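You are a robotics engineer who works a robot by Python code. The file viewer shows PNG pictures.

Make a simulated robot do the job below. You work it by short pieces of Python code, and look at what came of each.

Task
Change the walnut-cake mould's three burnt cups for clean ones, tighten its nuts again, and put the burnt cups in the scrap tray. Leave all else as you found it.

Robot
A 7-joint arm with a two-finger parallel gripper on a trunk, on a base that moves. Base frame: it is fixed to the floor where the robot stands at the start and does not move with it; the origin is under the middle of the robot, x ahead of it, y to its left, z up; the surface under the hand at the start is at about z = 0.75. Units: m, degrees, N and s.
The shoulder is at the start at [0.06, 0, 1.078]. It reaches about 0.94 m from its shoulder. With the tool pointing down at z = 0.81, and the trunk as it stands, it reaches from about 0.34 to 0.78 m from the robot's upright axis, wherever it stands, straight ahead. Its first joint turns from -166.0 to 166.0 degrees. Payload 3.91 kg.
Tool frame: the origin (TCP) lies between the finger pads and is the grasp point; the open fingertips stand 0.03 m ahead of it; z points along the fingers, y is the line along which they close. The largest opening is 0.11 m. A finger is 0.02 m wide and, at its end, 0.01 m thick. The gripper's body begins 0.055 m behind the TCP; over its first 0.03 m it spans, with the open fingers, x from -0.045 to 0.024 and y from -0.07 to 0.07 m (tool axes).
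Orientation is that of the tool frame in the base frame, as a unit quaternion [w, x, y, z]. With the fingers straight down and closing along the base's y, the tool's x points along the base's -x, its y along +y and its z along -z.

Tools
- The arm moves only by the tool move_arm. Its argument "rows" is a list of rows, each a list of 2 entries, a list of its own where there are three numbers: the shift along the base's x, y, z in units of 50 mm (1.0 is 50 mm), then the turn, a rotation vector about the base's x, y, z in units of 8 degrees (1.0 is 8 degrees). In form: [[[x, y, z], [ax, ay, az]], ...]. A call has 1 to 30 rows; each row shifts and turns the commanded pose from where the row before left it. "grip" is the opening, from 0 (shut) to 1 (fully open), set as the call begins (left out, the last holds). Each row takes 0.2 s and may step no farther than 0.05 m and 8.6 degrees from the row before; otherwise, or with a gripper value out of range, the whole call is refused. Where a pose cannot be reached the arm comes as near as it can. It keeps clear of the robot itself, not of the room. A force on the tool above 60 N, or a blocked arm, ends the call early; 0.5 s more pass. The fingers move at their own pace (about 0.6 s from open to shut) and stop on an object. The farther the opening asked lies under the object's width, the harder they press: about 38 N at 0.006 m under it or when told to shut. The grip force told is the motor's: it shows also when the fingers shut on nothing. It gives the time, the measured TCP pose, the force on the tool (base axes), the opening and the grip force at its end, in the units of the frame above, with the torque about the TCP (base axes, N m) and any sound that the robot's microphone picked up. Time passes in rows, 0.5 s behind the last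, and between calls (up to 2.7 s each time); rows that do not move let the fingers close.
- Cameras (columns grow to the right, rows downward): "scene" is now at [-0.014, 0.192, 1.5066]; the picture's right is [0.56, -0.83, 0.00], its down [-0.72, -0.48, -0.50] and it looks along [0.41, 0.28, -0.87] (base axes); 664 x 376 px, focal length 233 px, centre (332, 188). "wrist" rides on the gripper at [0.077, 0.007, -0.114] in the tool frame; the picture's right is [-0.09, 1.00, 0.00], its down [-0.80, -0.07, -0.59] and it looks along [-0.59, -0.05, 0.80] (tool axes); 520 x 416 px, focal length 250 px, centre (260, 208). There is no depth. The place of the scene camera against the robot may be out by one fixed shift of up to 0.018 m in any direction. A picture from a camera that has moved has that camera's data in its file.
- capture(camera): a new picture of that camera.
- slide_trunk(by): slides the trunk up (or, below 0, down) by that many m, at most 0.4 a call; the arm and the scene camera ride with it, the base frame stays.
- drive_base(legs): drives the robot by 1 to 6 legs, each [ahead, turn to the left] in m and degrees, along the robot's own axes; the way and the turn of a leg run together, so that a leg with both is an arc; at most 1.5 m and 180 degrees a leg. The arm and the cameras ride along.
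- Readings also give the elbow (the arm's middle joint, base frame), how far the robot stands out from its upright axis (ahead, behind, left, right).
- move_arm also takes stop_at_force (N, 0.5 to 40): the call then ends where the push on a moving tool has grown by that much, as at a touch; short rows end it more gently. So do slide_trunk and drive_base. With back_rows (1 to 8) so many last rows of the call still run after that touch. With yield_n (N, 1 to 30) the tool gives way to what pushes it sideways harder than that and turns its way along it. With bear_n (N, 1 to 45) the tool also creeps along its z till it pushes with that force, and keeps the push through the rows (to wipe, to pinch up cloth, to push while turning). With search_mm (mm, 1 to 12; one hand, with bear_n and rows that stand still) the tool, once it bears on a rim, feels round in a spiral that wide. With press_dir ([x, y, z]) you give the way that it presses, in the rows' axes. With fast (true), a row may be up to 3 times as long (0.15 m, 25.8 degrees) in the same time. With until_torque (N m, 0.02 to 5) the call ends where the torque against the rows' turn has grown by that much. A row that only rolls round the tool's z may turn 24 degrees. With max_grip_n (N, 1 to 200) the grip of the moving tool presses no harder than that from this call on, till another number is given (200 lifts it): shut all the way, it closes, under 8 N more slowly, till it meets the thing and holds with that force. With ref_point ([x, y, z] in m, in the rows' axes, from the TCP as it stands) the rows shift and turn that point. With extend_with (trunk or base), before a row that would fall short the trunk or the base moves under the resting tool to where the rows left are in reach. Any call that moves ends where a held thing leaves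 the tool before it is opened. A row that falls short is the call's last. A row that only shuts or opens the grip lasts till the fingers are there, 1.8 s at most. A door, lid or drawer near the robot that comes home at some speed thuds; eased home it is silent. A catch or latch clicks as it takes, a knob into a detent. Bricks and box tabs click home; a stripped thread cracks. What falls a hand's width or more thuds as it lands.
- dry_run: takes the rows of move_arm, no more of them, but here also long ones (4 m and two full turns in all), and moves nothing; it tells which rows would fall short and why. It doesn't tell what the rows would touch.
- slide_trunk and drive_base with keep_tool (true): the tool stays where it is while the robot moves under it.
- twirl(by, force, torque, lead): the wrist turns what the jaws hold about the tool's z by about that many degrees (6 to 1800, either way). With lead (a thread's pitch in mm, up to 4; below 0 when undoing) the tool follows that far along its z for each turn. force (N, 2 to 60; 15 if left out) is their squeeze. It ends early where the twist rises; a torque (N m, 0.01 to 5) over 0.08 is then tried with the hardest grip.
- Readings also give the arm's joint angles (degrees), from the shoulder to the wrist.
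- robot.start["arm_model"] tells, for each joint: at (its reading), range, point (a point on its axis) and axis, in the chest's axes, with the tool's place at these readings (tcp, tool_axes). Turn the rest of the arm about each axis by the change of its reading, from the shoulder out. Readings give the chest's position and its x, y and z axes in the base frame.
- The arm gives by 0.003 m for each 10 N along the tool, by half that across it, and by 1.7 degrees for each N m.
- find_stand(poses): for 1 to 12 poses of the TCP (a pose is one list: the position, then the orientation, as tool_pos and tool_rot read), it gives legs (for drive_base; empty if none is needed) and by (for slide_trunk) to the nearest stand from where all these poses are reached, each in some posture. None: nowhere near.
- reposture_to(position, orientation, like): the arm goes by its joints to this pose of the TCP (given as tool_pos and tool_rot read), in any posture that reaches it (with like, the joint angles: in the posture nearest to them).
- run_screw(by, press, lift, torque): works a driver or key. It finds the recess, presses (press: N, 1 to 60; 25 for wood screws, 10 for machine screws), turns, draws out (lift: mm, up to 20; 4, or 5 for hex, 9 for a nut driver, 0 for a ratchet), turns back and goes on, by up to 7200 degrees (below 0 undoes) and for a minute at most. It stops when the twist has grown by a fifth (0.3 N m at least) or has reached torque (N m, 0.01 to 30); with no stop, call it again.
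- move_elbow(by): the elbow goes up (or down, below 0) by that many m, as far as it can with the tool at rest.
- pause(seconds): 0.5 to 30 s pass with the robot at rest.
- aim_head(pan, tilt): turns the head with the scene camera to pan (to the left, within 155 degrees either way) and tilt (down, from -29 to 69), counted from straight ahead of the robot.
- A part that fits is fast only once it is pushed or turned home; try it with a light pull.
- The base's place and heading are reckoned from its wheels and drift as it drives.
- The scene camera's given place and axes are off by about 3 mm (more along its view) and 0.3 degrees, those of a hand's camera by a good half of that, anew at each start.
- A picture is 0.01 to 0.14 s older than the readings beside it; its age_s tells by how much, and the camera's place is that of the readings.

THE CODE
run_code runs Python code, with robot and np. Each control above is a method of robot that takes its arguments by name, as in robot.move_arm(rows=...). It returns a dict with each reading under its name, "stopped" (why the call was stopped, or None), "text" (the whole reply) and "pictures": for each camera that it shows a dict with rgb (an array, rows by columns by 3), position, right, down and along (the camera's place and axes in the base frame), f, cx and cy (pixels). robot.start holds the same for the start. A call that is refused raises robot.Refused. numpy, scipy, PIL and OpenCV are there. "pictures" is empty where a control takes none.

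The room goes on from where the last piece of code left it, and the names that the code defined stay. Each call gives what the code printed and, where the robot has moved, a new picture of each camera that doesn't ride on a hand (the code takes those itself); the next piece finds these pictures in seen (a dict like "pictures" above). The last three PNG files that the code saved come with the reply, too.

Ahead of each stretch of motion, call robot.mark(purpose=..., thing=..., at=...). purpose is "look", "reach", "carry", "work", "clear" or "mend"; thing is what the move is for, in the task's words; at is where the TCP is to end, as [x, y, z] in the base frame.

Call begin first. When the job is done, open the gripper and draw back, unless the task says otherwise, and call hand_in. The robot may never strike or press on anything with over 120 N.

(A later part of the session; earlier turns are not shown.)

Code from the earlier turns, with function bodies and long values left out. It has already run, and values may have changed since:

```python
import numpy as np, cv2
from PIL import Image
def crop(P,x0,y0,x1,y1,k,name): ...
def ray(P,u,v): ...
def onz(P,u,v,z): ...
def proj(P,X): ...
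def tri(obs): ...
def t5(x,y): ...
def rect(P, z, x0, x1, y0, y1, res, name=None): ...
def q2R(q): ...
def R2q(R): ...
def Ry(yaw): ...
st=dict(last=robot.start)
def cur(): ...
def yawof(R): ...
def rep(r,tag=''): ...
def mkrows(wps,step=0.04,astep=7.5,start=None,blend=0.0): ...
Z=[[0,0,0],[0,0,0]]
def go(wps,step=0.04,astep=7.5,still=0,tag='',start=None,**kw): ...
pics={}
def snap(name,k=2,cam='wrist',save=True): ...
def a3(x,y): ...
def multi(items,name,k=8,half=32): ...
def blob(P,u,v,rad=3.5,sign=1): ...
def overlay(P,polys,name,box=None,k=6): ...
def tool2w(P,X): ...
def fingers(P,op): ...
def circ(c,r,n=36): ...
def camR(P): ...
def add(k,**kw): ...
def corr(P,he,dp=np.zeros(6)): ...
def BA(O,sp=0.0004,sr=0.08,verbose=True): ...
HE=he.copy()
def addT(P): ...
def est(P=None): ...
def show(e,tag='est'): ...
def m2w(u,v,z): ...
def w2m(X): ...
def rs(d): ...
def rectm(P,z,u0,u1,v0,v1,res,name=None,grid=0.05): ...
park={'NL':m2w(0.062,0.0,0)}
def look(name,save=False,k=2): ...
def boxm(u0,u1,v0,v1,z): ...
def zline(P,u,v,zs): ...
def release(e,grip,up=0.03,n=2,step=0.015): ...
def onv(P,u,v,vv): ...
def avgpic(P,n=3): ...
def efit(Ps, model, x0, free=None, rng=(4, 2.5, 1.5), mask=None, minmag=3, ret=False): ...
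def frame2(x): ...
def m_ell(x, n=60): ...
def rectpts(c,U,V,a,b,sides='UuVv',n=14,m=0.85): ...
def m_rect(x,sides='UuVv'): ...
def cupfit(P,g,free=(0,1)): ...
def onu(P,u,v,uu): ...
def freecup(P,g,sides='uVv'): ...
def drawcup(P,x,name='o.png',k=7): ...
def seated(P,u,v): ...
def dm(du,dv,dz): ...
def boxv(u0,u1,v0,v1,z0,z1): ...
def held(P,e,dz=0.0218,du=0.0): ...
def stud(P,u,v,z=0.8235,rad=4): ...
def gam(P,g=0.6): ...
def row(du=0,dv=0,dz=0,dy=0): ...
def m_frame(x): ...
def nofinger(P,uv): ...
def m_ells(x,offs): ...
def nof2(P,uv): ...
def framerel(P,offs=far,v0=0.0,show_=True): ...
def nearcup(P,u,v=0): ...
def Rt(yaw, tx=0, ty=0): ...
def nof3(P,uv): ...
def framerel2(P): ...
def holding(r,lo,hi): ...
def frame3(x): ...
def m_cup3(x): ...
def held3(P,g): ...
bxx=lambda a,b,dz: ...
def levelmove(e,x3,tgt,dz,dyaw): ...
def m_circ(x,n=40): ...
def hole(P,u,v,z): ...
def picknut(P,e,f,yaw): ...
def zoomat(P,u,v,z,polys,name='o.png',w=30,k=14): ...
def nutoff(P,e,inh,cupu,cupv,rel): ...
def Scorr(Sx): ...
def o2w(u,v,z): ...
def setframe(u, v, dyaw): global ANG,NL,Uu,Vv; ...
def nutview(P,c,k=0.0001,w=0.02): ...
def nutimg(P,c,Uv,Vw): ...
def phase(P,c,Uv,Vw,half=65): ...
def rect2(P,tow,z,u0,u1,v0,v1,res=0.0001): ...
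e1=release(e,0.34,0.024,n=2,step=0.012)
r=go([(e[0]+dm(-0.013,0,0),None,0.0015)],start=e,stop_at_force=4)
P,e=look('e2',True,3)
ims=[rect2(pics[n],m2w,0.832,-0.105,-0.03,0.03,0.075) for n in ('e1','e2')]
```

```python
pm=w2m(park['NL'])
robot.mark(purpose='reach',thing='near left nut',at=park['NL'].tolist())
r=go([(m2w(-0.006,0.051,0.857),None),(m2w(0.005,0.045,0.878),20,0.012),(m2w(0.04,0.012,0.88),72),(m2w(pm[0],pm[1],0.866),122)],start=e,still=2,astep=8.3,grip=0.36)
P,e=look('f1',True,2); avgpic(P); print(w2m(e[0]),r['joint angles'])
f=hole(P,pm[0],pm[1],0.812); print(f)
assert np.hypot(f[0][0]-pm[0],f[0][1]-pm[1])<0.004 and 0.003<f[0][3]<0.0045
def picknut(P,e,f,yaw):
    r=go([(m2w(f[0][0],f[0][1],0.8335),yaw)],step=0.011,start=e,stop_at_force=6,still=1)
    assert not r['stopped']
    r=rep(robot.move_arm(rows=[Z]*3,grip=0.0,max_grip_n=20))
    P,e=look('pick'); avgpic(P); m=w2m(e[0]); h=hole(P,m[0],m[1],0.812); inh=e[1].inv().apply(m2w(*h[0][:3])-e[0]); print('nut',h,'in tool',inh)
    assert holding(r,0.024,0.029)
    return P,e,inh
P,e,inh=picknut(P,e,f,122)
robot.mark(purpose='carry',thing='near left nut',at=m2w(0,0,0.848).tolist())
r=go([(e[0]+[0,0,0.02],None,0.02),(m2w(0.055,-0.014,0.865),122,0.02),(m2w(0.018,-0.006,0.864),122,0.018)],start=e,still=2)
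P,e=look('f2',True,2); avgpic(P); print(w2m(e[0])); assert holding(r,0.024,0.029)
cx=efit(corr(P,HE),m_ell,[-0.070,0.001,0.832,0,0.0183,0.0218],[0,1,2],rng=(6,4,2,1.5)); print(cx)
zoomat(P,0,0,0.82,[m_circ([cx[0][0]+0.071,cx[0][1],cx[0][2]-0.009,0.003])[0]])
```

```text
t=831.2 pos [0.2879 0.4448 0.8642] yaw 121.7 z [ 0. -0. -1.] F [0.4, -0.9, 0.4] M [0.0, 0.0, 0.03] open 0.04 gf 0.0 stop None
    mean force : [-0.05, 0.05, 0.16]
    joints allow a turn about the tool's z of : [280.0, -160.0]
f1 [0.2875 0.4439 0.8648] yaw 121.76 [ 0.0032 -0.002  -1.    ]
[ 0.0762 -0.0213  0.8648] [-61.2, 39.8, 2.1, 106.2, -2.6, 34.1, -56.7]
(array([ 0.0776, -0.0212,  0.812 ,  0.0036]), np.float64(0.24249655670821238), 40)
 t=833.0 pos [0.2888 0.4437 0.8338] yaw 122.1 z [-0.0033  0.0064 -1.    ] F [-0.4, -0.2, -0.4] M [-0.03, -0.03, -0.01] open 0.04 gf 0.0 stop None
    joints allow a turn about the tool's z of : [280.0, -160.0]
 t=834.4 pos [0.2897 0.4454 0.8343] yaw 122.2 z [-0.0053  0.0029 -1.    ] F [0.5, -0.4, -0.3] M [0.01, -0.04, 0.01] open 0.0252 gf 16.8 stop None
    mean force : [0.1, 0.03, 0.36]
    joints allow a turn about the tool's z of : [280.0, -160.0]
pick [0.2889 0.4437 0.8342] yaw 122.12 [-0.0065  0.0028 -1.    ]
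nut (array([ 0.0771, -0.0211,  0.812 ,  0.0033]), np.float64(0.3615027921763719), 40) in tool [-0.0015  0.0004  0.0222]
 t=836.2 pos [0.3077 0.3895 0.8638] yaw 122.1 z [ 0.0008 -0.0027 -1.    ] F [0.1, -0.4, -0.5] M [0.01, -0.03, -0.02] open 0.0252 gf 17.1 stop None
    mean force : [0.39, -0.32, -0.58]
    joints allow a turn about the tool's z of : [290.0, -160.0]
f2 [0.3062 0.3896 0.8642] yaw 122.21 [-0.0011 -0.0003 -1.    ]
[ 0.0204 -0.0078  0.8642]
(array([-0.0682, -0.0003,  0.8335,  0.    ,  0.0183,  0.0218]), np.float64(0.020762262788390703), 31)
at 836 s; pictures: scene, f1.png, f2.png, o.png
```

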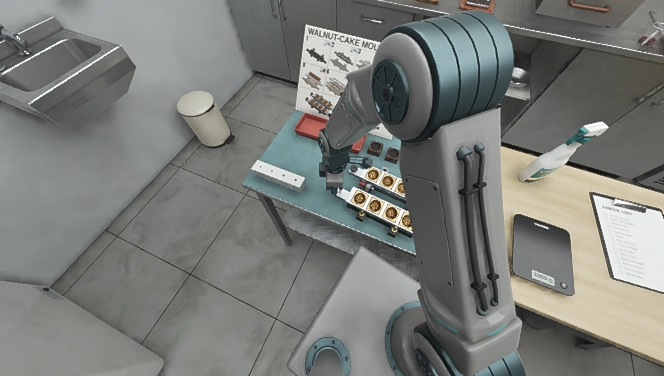

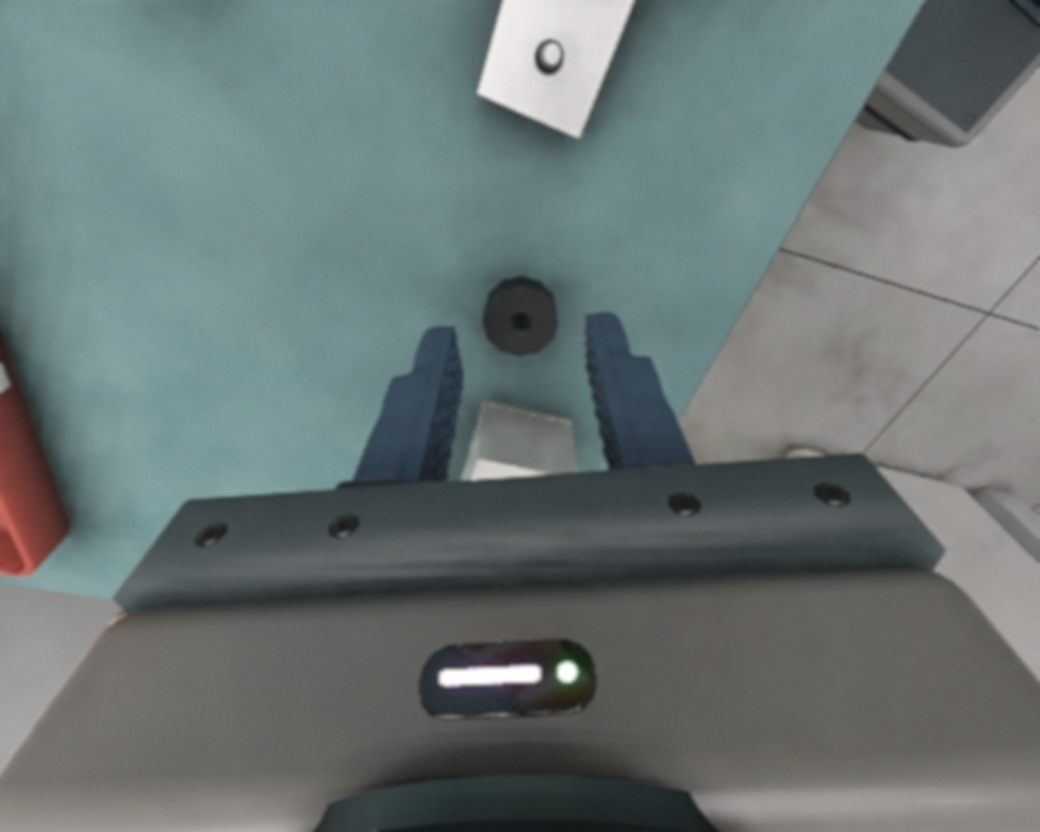

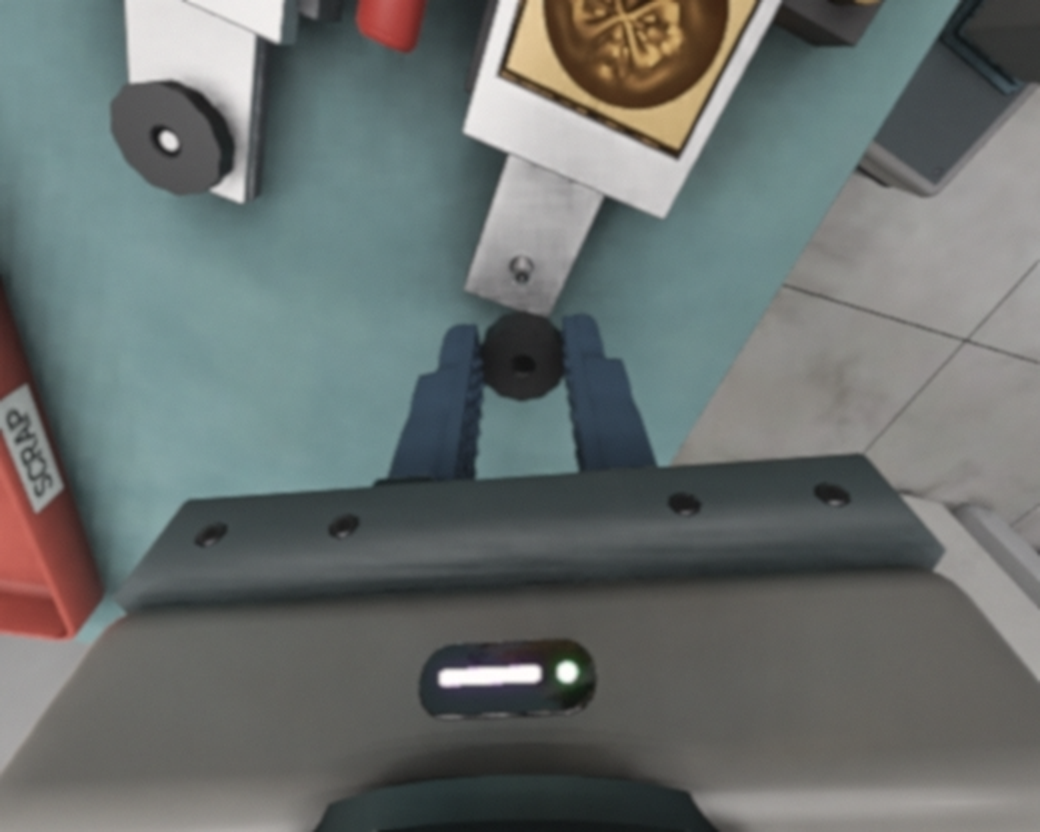

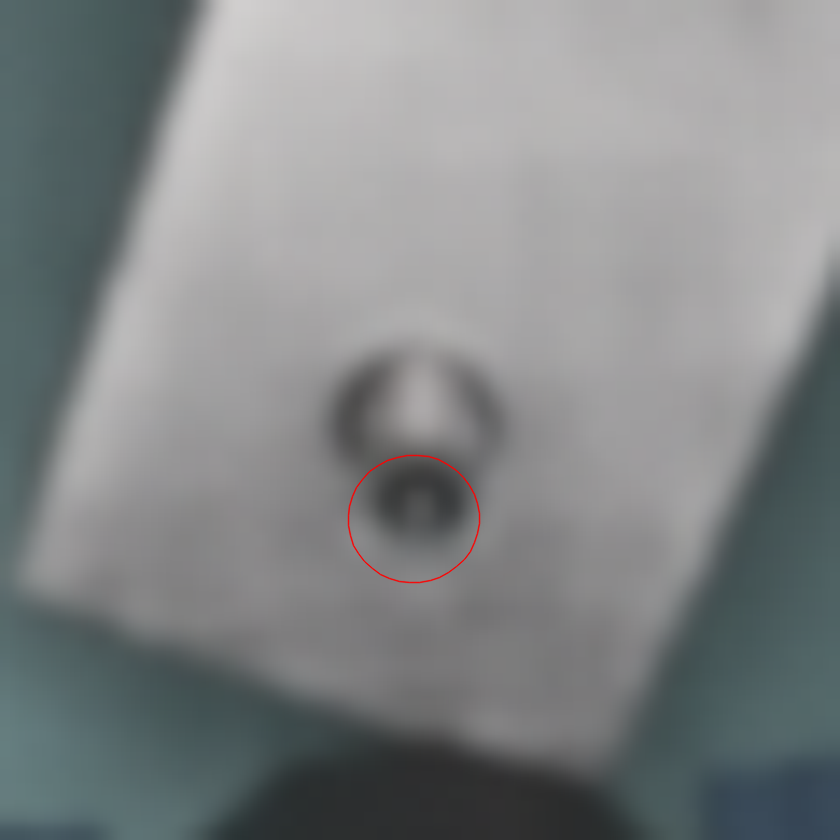

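```python
P,e=look('g0',save=True); avgpic(P)
print(w2m(e[0]))
print(st['last']['joints'] if 'joints' in st['last'] else st['last'].keys())
```

```text
g0 [0.3062 0.3896 0.8642] yaw 122.21 [-0.0011 -0.0003 -1.    ]
[ 0.0204 -0.0078  0.8642]
dict_keys(['stopped', 'text', 'clock', 'tool_pos', 'tool_rot', 'contact_force', 'mean force', 'moment', 'opening', 'gripper_force', 'joint angles', 'elbow', "joints allow a turn about the tool's z of", 'trunk travel left (down, up)', 'robot x, y, heading', 'stands out', 'chest position', 'chest axes', 'head pan, tilt', 'pictures'])
at 836 s; pictures: g0.png
```

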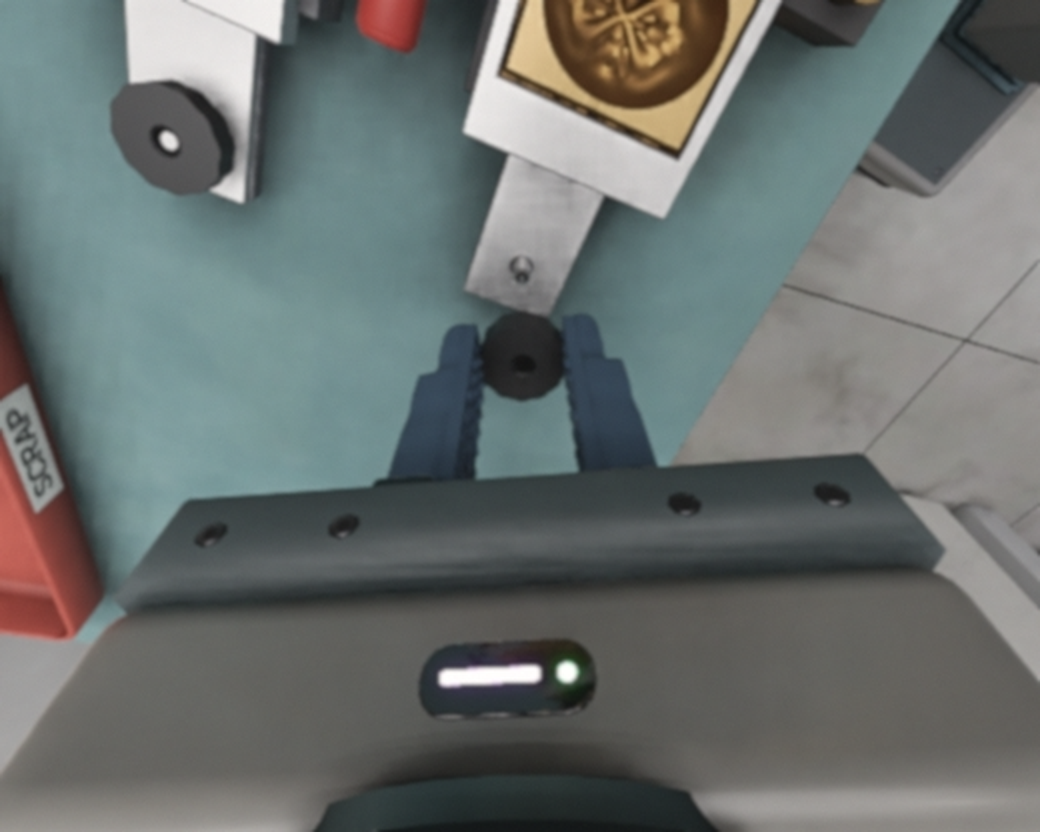

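```python
Pc=corr(P,HE)
cx=efit(Pc,m_ell,[-0.0682,-0.0003,0.8335,0,0.0183,0.0218],[0,1,2],rng=(4,2,1.5)); print(cx)
def circ3(u,v,z,r,n=24): return [m2w(u+r*np.cos(t),v+r*np.sin(t),z) for t in np.linspace(0,2*np.pi,n,endpoint=False)]
su,sv=0.0022,-0.0003
zoomat(P,su,sv,0.82,[circ3(su,sv,0.8235,0.002),circ3(su,sv,0.8105,0.004)],'o.png',w=20,k=20)
zoomat(P,su,sv,0.82,[],'o2.png',w=20,k=20)
h=hole(P,*w2m(e[0]+e[1].apply(inh))); print(h, w2m(e[0]+e[1].apply(inh)))
print(st['last']['joint angles'], st['last']["joints allow a turn about the tool's z of"])
```

```text
(array([-0.0682, -0.0003,  0.8334,  0.    ,  0.0183,  0.0218]), np.float64(0.00791740377506244), 31)
(array([ 0.0217, -0.0085,  0.842 ,  0.0036]), np.float64(0.49747673161368067), 40) [ 0.0216 -0.0089  0.842 ]
[-56.2, 37.2, 1.8, 114.1, -2.3, 28.8, -62.6] [290.0, -160.0]
at 836 s; pictures: o.png, o2.png
```

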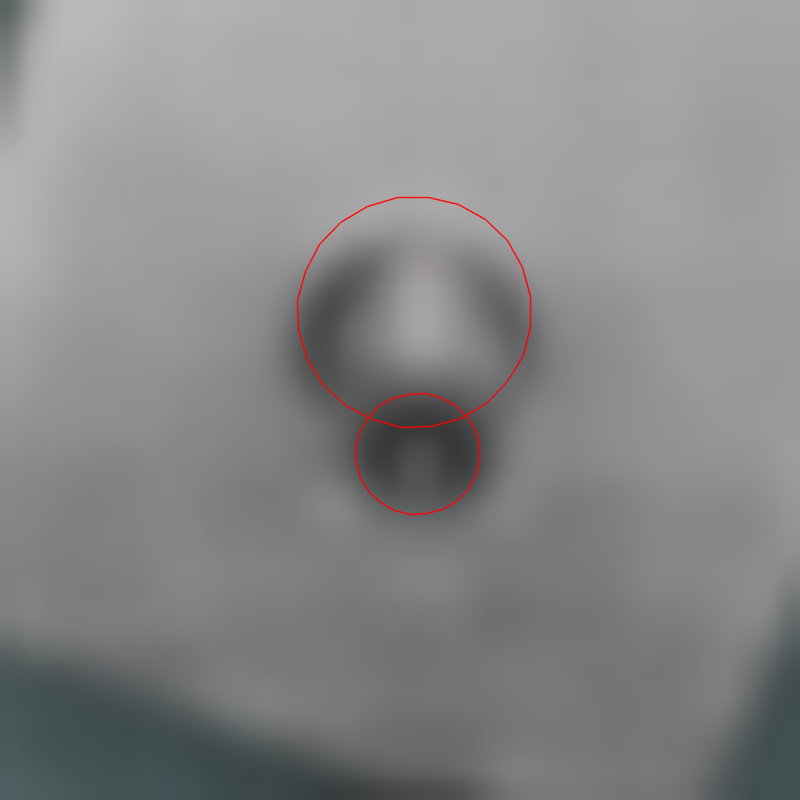

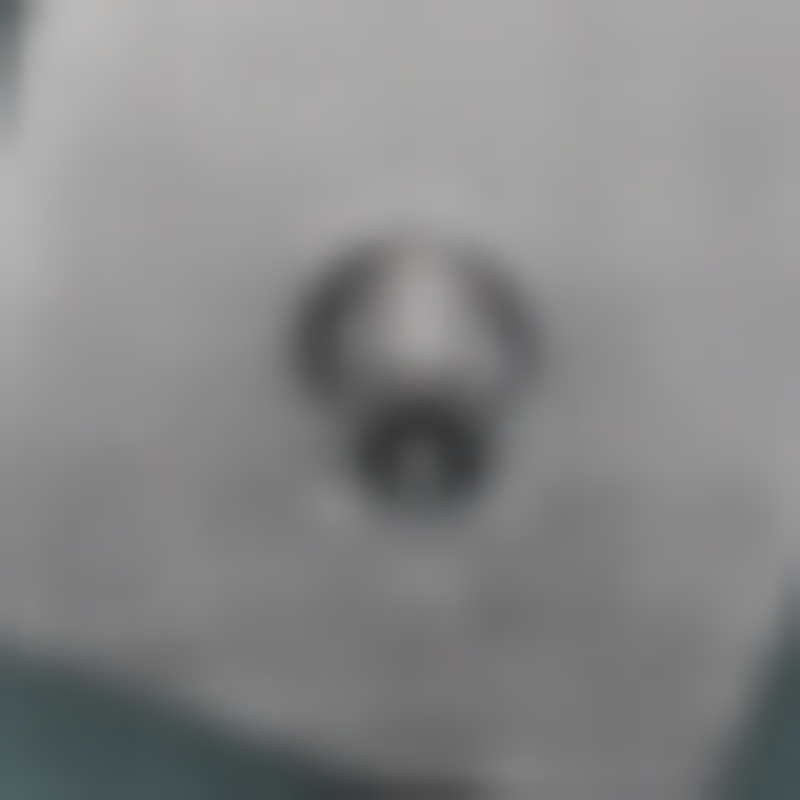

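```python
off=w2m(e[0]+e[1].apply(inh+[0,0,0.0125]))-w2m(e[0]); print(off)
tgt=m2w(0.0020-off[0],-0.0002-off[1],0.8622)
robot.mark(purpose='carry',thing='near left nut',at=m2w(0.0020-off[0],-0.0002-off[1],0.850).tolist())
r=go([(tgt,None)],step=0.01,start=e,still=1)
P,e=look('g1',save=True); avgpic(P); print(w2m(e[0]))
d=nutoff(P,e,inh,-0.0682,-0.0003,(0.0702,0.0))
```

```text
[ 0.0011 -0.0011 -0.0347]
 t=837.1 pos [0.3172 0.3695 0.8626] yaw 122.1 z [ 0.0008 -0.0027 -1.    ] F [0.1, -0.8, 0.3] M [-0.01, 0.0, 0.0] open 0.0252 gf 17.5 stop None
    joints allow a turn about the tool's z of : [300.0, -160.0]
g1 [0.3178 0.3695 0.8624] yaw 122.20 [-0.0017 -0.0025 -1.    ]
[-0.0007  0.0019  0.8624]
cup (array([-0.0687,  0.0008,  0.833 ,  0.    ,  0.0183,  0.0218]), np.float64(0.010833166922045737), 60) nut bottom [0.0003 0.0007 0.8267] hole [0.0004 0.0003] off [ 0.0012  0.0001 -0.0026]
at 837 s; pictures: scene, g1.png
```

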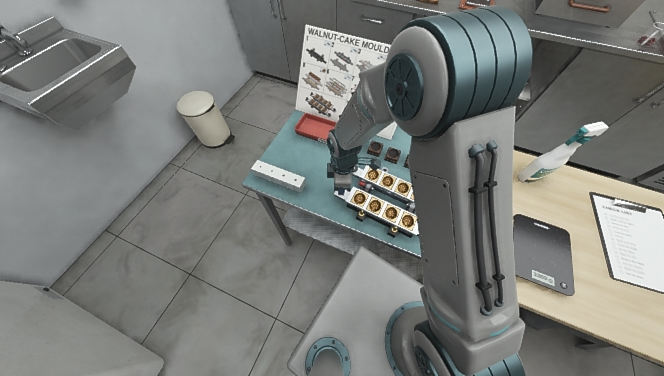

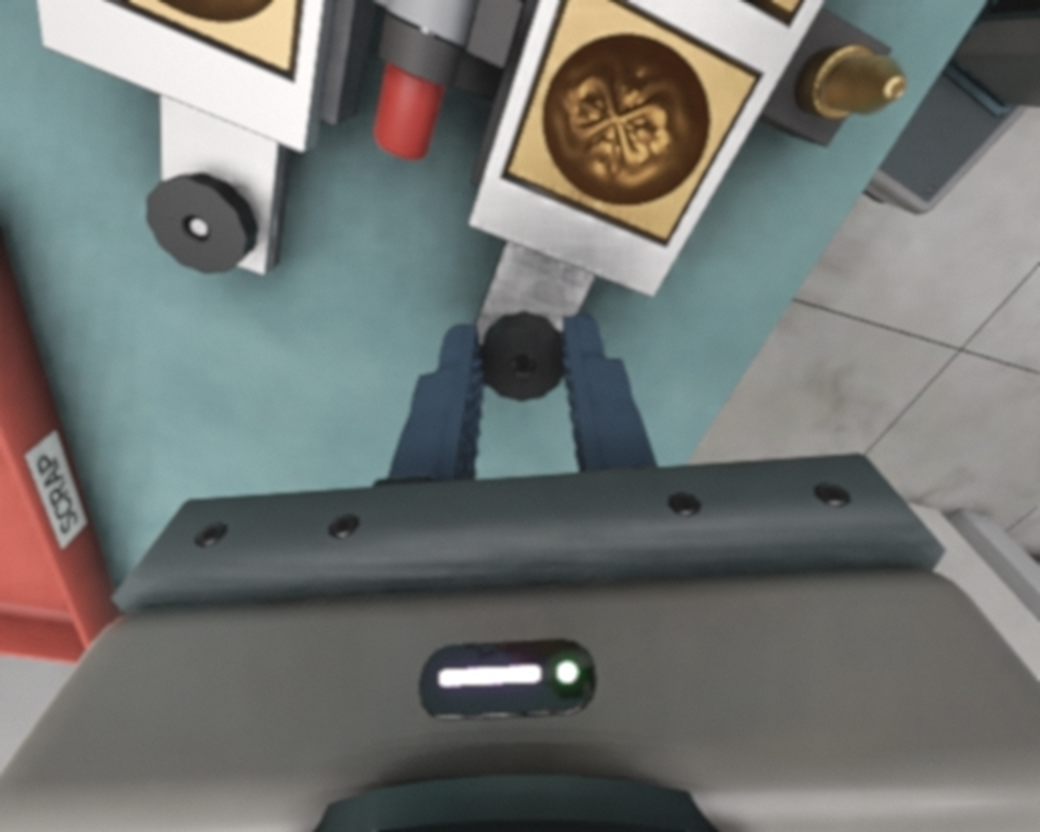

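```python
rows=[row(0.0011,0.0001,-0.0015)]+[row(dz=-0.002)]*6+[Z]*2
r=rep(robot.move_arm(rows=rows,stop_at_force=3.5))
print(r['mean force'])
P,e=look('g2',save=True); avgpic(P); print(w2m(e[0]))
d=nutoff(P,e,inh,-0.0682,-0.0003,(0.0702,0.0))
```

```text
t=838.7 pos [0.3189 0.3725 0.8576] yaw 122.1 z [ 0.0008 -0.0027 -1.    ] F [-0.2, -1.1, 1.1] M [-0.06, -0.03, -0.01] open 0.0252 gf 17.4 stop stopped in row 5: the force on the tool changed by as much as was asked; the commanded pose now lies on the row's line, as far along as the tool got
    joints allow a turn about the tool's z of : [290.0, -160.0]
    stopped in row 5 : the force on the tool changed by as much as was asked; the commanded pose now lies on the row's line, as far along as the tool got
Traceback (most recent call last):
  File "code92", line 3, in <module>
    print(r['mean force'])
          ~^^^^^^^^^^^^^^
KeyError: 'mean force'
at 839 s; pictures: scene
```

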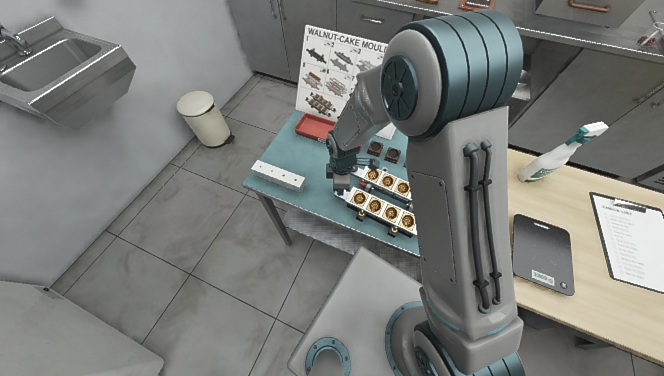

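```python
P,e=look('g2',save=True); avgpic(P); print(w2m(e[0]))
d=nutoff(P,e,inh,-0.0682,-0.0003,(0.0702,0.0))
```

```text
g2 [0.3185 0.3721 0.8587] yaw 122.27 [-0.0017 -0.0035 -1.    ]
[0.0018 0.0027 0.8587]
cup (array([-0.0692,  0.0013,  0.8345,  0.    ,  0.0183,  0.0218]), np.float64(0.00795806136023702), 60) nut bottom [0.0029 0.0016 0.823 ] hole [0.0029 0.0013] off [-0.0018 -0.0003  0.0025]
at 839 s; pictures: g2.png
```

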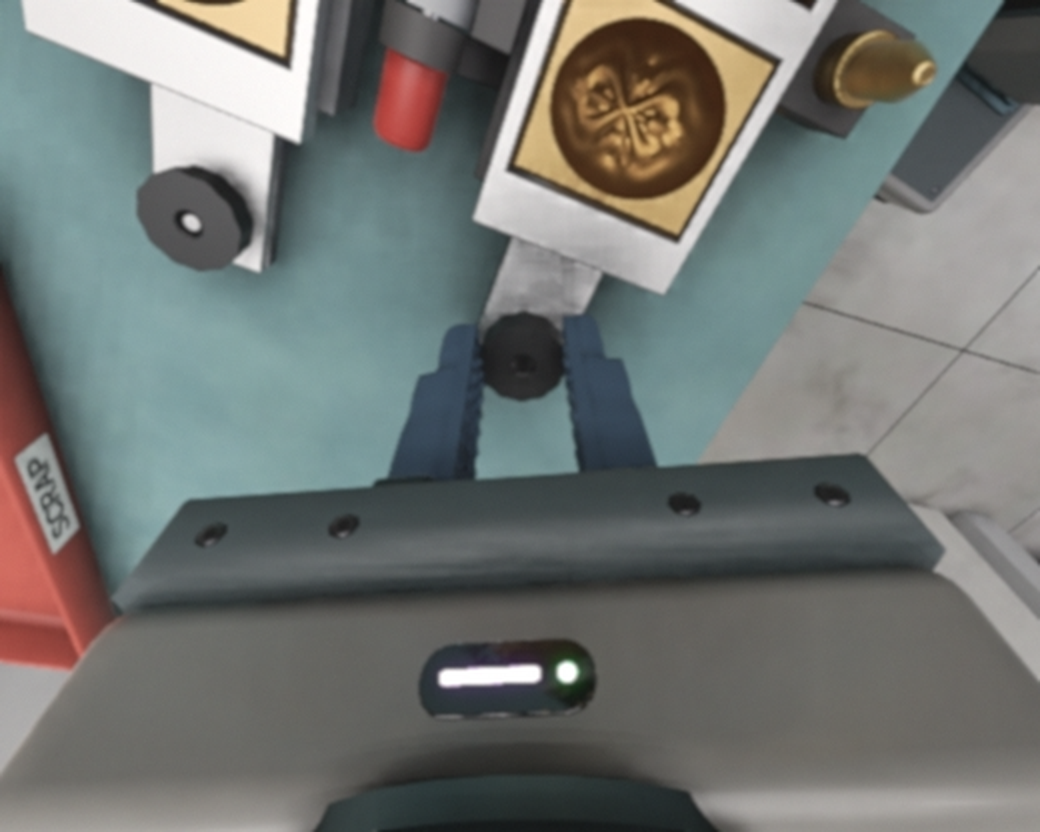

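```python
rows=[row(-0.0005,-0.0001,0)]*3+[Z]*10
r=rep(robot.move_arm(rows=rows,bear_n=3))
print(r.get('mean force'))
P,e=look('g3',save=True); avgpic(P); print(w2m(e[0]))
d=nutoff(P,e,inh,-0.0682,-0.0003,(0.0702,0.0))
```

```text
t=841.4 pos [0.3172 0.372  0.8568] yaw 122.1 z [-0.001  -0.0018 -1.    ] F [-2.1, 0.8, 2.9] M [0.04, 0.12, 0.01] open 0.0252 gf 17.8 stop None
    mean force : [-1.38, -0.11, 2.21]
    joints allow a turn about the tool's z of : [300.0, -160.0]
[-1.38, -0.11, 2.21]
g3 [0.317  0.3706 0.8572] yaw 122.20 [-0.0016 -0.001  -1.    ]
[0.0005 0.0012 0.8572]
cup (array([-0.0694, -0.0001,  0.8336,  0.    ,  0.0183,  0.0218]), np.float64(0.009740006817429564), 60) nut bottom [0.0016 0.0001 0.8214] hole [ 0.0014 -0.0002] off [-0.0008 -0.0002  0.0032]
at 841 s; pictures: scene, g3.png
```

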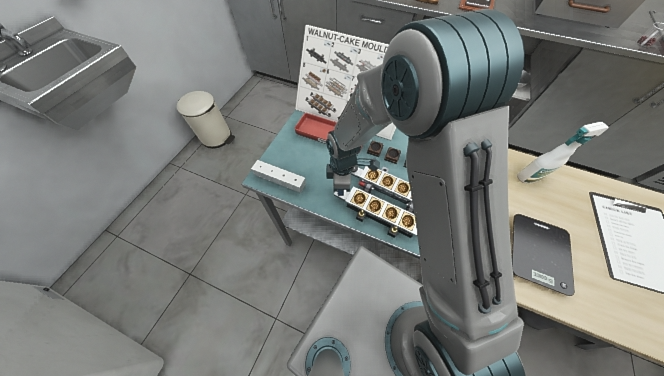

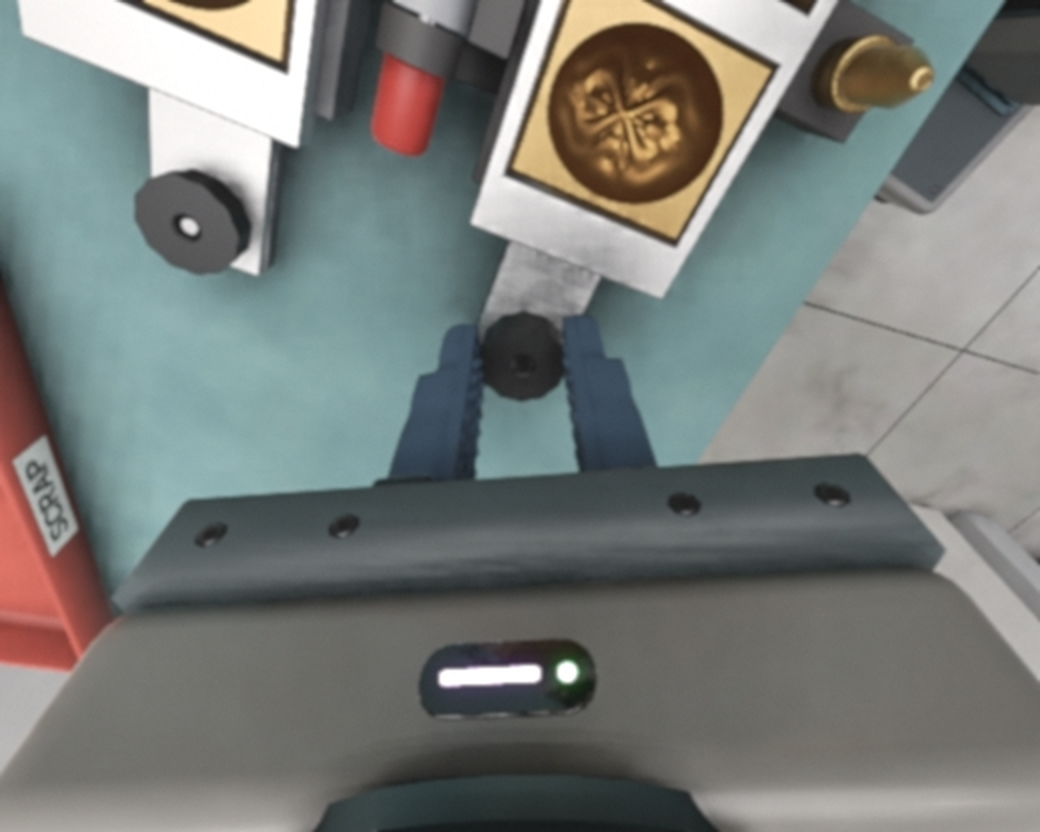

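```python
rows=[row(-0.0002,-0.0004,0)]*2+[Z]*11
r=rep(robot.move_arm(rows=rows,bear_n=4))
print(r.get('mean force'))
P,e=look('g4',save=True); avgpic(P); print(w2m(e[0]))
d=nutoff(P,e,inh,-0.0682,-0.0003,(0.0702,0.0))
```

```text
t=844.3 pos [0.3173 0.3707 0.8504] yaw 122.1 z [ 0.0008 -0.0027 -1.    ] F [-1.6, -1.4, 6.1] M [0.01, 0.06, 0.03] open 0.0252 gf 18.1 stop None
    mean force : [-0.96, -0.36, 1.61]
    joints allow a turn about the tool's z of : [300.0, -160.0]
[-0.96, -0.36, 1.61]
g4 [0.3171 0.3713 0.8512] yaw 122.16 [-0.001  -0.0011 -1.    ]
[0.0012 0.0013 0.8512]
cup (array([-0.0683,  0.0009,  0.8343,  0.    ,  0.0183,  0.0218]), np.float64(0.017042904296538472), 60) nut bottom [0.0023 0.0002 0.8154] hole [ 0.0029 -0.0009] off [-0.0004  0.0008  0.0099]
at 844 s; pictures: scene, g4.png
```

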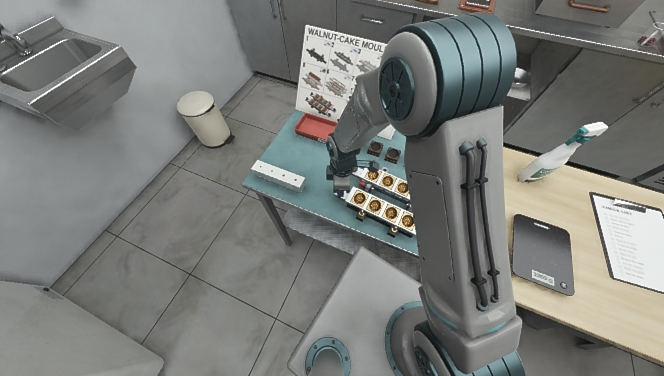

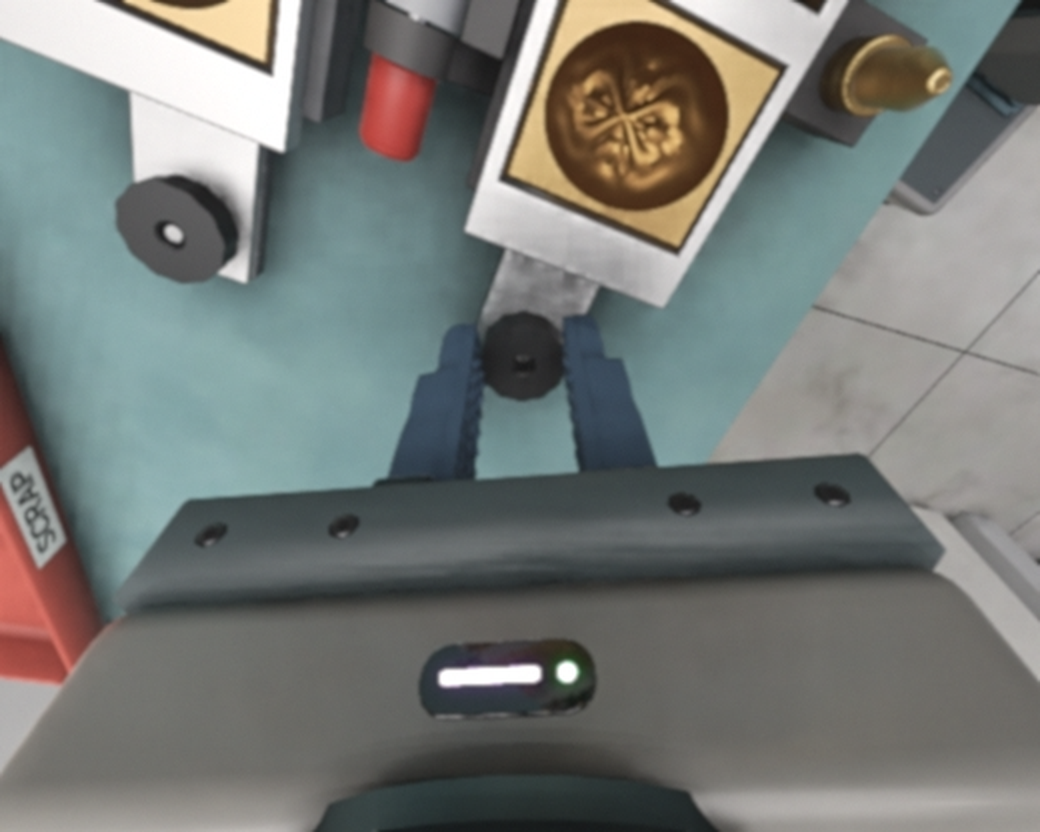

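```python
robot.mark(purpose='work',thing='near left nut',at=m2w(0.002,0.0,0.845).tolist())
rp=e[1].apply(inh); rp[2]=0
try:
    r=rep(robot.move_arm(rows=[row(dy=-22.5)]*8+[Z]*2,bear_n=3,ref_point=rp.tolist(),until_torque=0.3))
except robot.Refused as ex:
    print('refused',ex)
print(r.get('mean force'), r['joint angles'])
P,e=look('g5',save=True); avgpic(P); print(w2m(e[0]))
```

```text
t=846.6 pos [0.3151 0.3732 0.849 ] yaw -58.3 z [ 0.0027  0.0008 -1.    ] F [1.6, 1.6, 2.5] M [0.0, 0.0, 0.03] open 0.0252 gf 17.6 stop None
    mean force : [2.21, 1.23, 2.41]
    joints allow a turn about the tool's z of : [110.0, -340.0]
[2.21, 1.23, 2.41] [-85.4, 45.0, -37.3, 116.0, 48.0, 35.1, 73.2]
g5 [0.3157 0.3733 0.8497] yaw -58.24 [ 0.0031  0.0026 -1.    ]
[0.0033 0.0001 0.8497]
at 847 s; pictures: scene, g5.png
```

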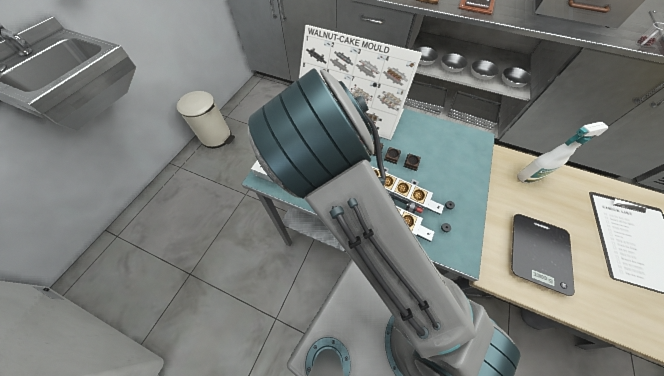

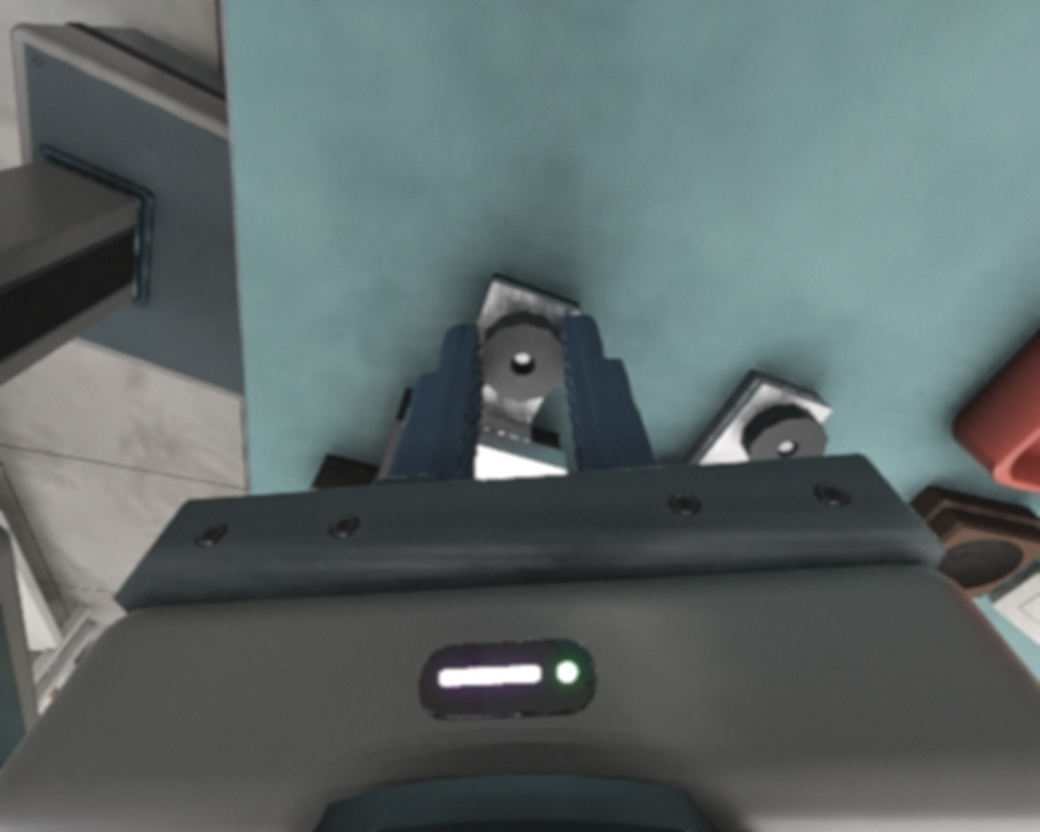

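```python
h=hole(P,*w2m(e[0]+e[1].apply(inh))); print(h, e[1].inv().apply(m2w(*h[0][:3])-e[0]))
rows=[Z]+[row(-0.0011,0.0008,-0.004,8)]+[row(dy=24)]*9+[Z]
r=rep(robot.move_arm(rows=rows,grip=0.32,stop_at_force=8))
print(r['joint angles'],r['elbow'])
P,e=look('g6',save=True); avgpic(P); print(w2m(e[0]))
h=hole(P,0.002,0.0005,0.8275); print(h, e[1].inv().apply(m2w(*h[0][:3])-e[0]))
```

```text
(array([0.0001, 0.0014, 0.8275, 0.0027]), np.float64(0.24347970455225743), 31) [-0.0034 -0.0003  0.0222]
 t=850.2 pos [0.3162 0.373  0.8445] yaw 166.1 z [ 0.004  -0.0005 -1.    ] F [0.8, 0.8, -0.7] M [-0.02, 0.01, -0.02] open 0.0353 gf 0.0 stop None
    joints allow a turn about the tool's z of : [340.0, -120.0]
[-42.4, 40.1, 16.1, 115.9, -23.3, 27.0, -90.3] [0.2546, 0.1872, 1.3463]
g6 [0.3166 0.3707 0.8446] yaw 166.10 [ 0.0012  0.001  -1.    ]
[0.0006 0.0007 0.8446]
(array([0.0001, 0.0006, 0.8275, 0.0035]), np.float64(0.1823486609715925), 31) [0.0001 0.0005 0.0171]
at 850 s; pictures: scene, g6.png
```

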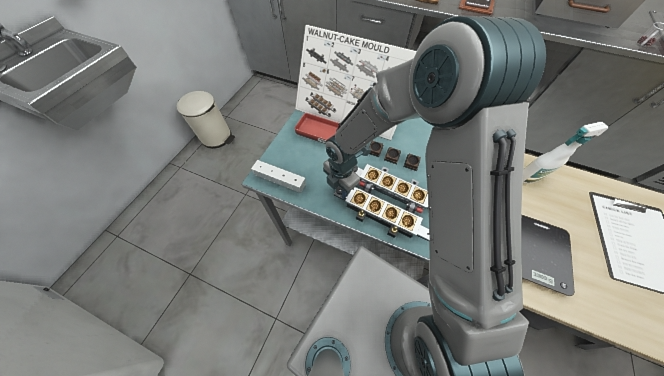

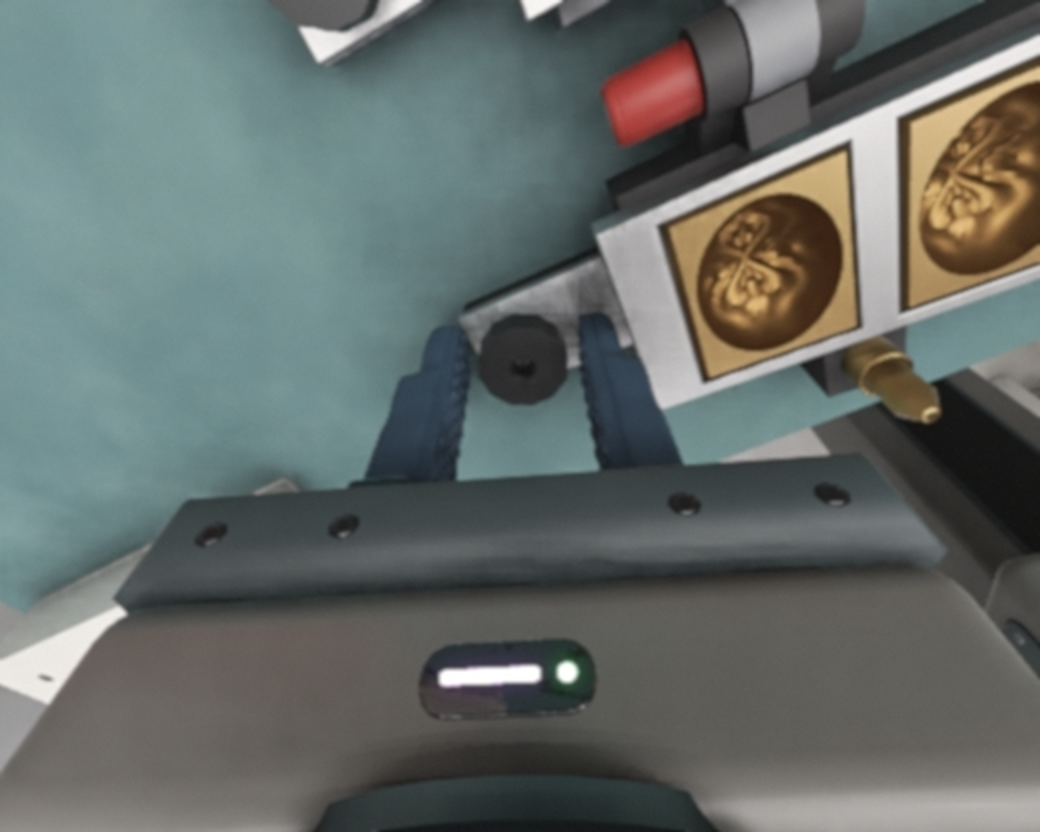

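```python
def cw(n=10,tq=0.4,pre=None):
    rows=[Z]+[row(dy=-24)]*n
    y0=yawof(cur()[1])
    r=rep(robot.move_arm(rows=rows,grip=0.0,max_grip_n=200,until_torque=tq,stop_at_force=12),'cw')
    return r
def ccw(n=10,first=None,g=0.32):
    rows=[Z]+([first] if first else [])+[row(dy=24)]*n
    r=rep(robot.move_arm(rows=rows,grip=g,stop_at_force=8),'back')
    return r
r=cw(); print(r['joint angles'])
P,e=look('g7',save=True); print(w2m(e[0]))
```

```text
cw t=853.2 pos [0.3166 0.371  0.8438] yaw -74.0 z [-0.0028 -0.0004 -1.    ] F [4.0, 0.6, 0.6] M [0.0, 0.05, 0.02] open 0.0249 gf 37.5 stop None
    joints allow a turn about the tool's z of : [100.0, -360.0]
[-86.8, 46.8, -39.5, 116.0, 51.6, 36.3, 85.9]
g7 [0.3171 0.3709 0.8438] yaw -74.13 [ 0.0001 -0.0001 -1.    ]
[0.0008 0.0012 0.8438]
at 853 s; pictures: scene, g7.png
```

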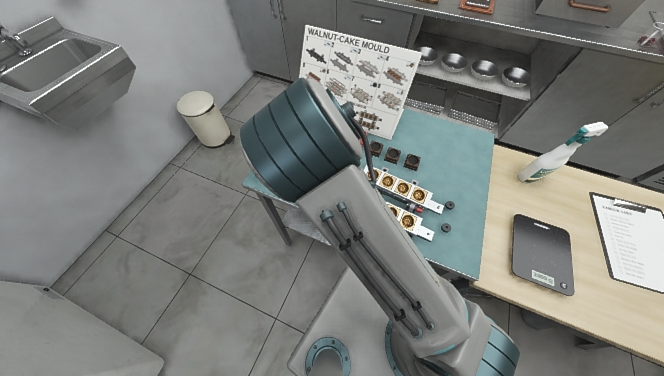

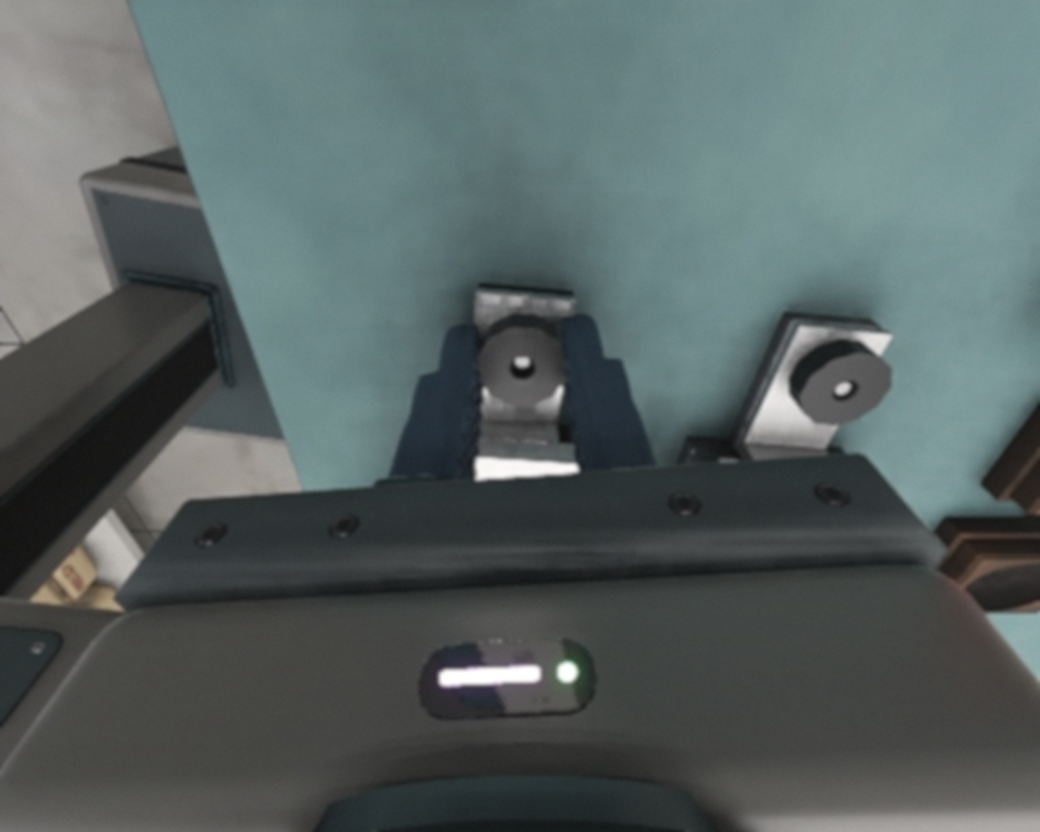

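```python
tot=420
for i in range(4):
    r=ccw()
    if r['stopped']: break
    y0=yawof(cur()[1])
    r=cw()
    tot+=(y0-yawof(cur()[1]))%360
    print('total',tot,r['joint angles'])
    if r['stopped'] or np.hypot(*r['contact_force'][:2])>8: break
P,e=look('g8',save=True); print(w2m(e[0]))
```

```text
back t=856.0 pos [0.3163 0.371  0.844 ] yaw 166.2 z [ 0.002  -0.0002 -1.    ] F [0.6, 0.1, -0.8] M [0.0, 0.04, 0.02] open 0.035 gf 0.1 stop None
    joints allow a turn about the tool's z of : [340.0, -120.0]
cw t=858.9 pos [0.3165 0.3711 0.8434] yaw -74.3 z [-0.002  0.004 -1.   ] F [3.6, 1.8, -0.7] M [0.02, 0.04, -0.01] open 0.0268 gf 37.6 stop None
    joints allow a turn about the tool's z of : [100.0, -360.0]
total 660.5317415406748 [-87.3, 47.1, -40.2, 116.1, 52.6, 36.7, 85.3]
back t=861.8 pos [0.3152 0.3716 0.8448] yaw 166.2 z [ 0. -0. -1.] F [-0.3, 0.4, 0.6] M [0.03, 0.0, -0.02] open 0.0355 gf 0.0 stop None
    joints allow a turn about the tool's z of : [340.0, -120.0]
cw t=864.7 pos [0.316  0.3709 0.8422] yaw -74.5 z [ 0.004  0.002 -1.   ] F [1.7, -3.2, 0.2] M [-0.02, -0.01, 0.05] open 0.0264 gf 38.3 stop None
    joints allow a turn about the tool's z of : [100.0, -360.0]
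total 901.223858551803 [-87.3, 47.2, -40.2, 116.1, 52.5, 36.5, 85.6]
back t=867.7 pos [0.3152 0.3709 0.8442] yaw 166.4 z [ 0.0015 -0.0042 -1.    ] F [-0.1, -0.1, 0.1] M [0.01, 0.01, 0.01] open 0.0354 gf 0.2 stop None
    joints allow a turn about the tool's z of : [340.0, -120.0]
cw t=870.5 pos [0.3157 0.3703 0.8447] yaw -74.2 z [ 0.0016 -0.0012 -1.    ] F [2.4, -1.4, 0.3] M [-0.06, -0.01, -0.01] open 0.0249 gf 38.3 stop None
    joints allow a turn about the tool's z of : [100.0, -360.0]
total 1141.8228517098548 [-87.5, 47.1, -40.5, 116.1, 52.5, 36.7, 85.3]
back t=873.8 pos [0.3151 0.3718 0.8443] yaw 166.2 z [ 0.0002  0.002  -1.    ] F [-0.1, 0.4, 0.3] M [0.03, 0.01, -0.01] open 0.0351 gf 0.0 stop None
    joints allow a turn about the tool's z of : [340.0, -120.0]
cw t=876.7 pos [0.3168 0.3701 0.8433] yaw -73.9 z [ 0.0016 -0.0012 -1.    ] F [0.2, -3.5, 0.5] M [-0.02, -0.04, 0.03] open 0.0265 gf 38.0 stop None
    joints allow a turn about the tool's z of : [100.0, -360.0]
total 1381.9420792405388 [-87.7, 47.3, -40.8, 116.1, 52.6, 37.1, 85.0]
g8 [0.3178 0.3706 0.8438] yaw -73.97 [-0.0006 -0.0014 -1.    ]
[0.0004 0.0019 0.8438]
at 877 s; pictures: scene, g8.png
```

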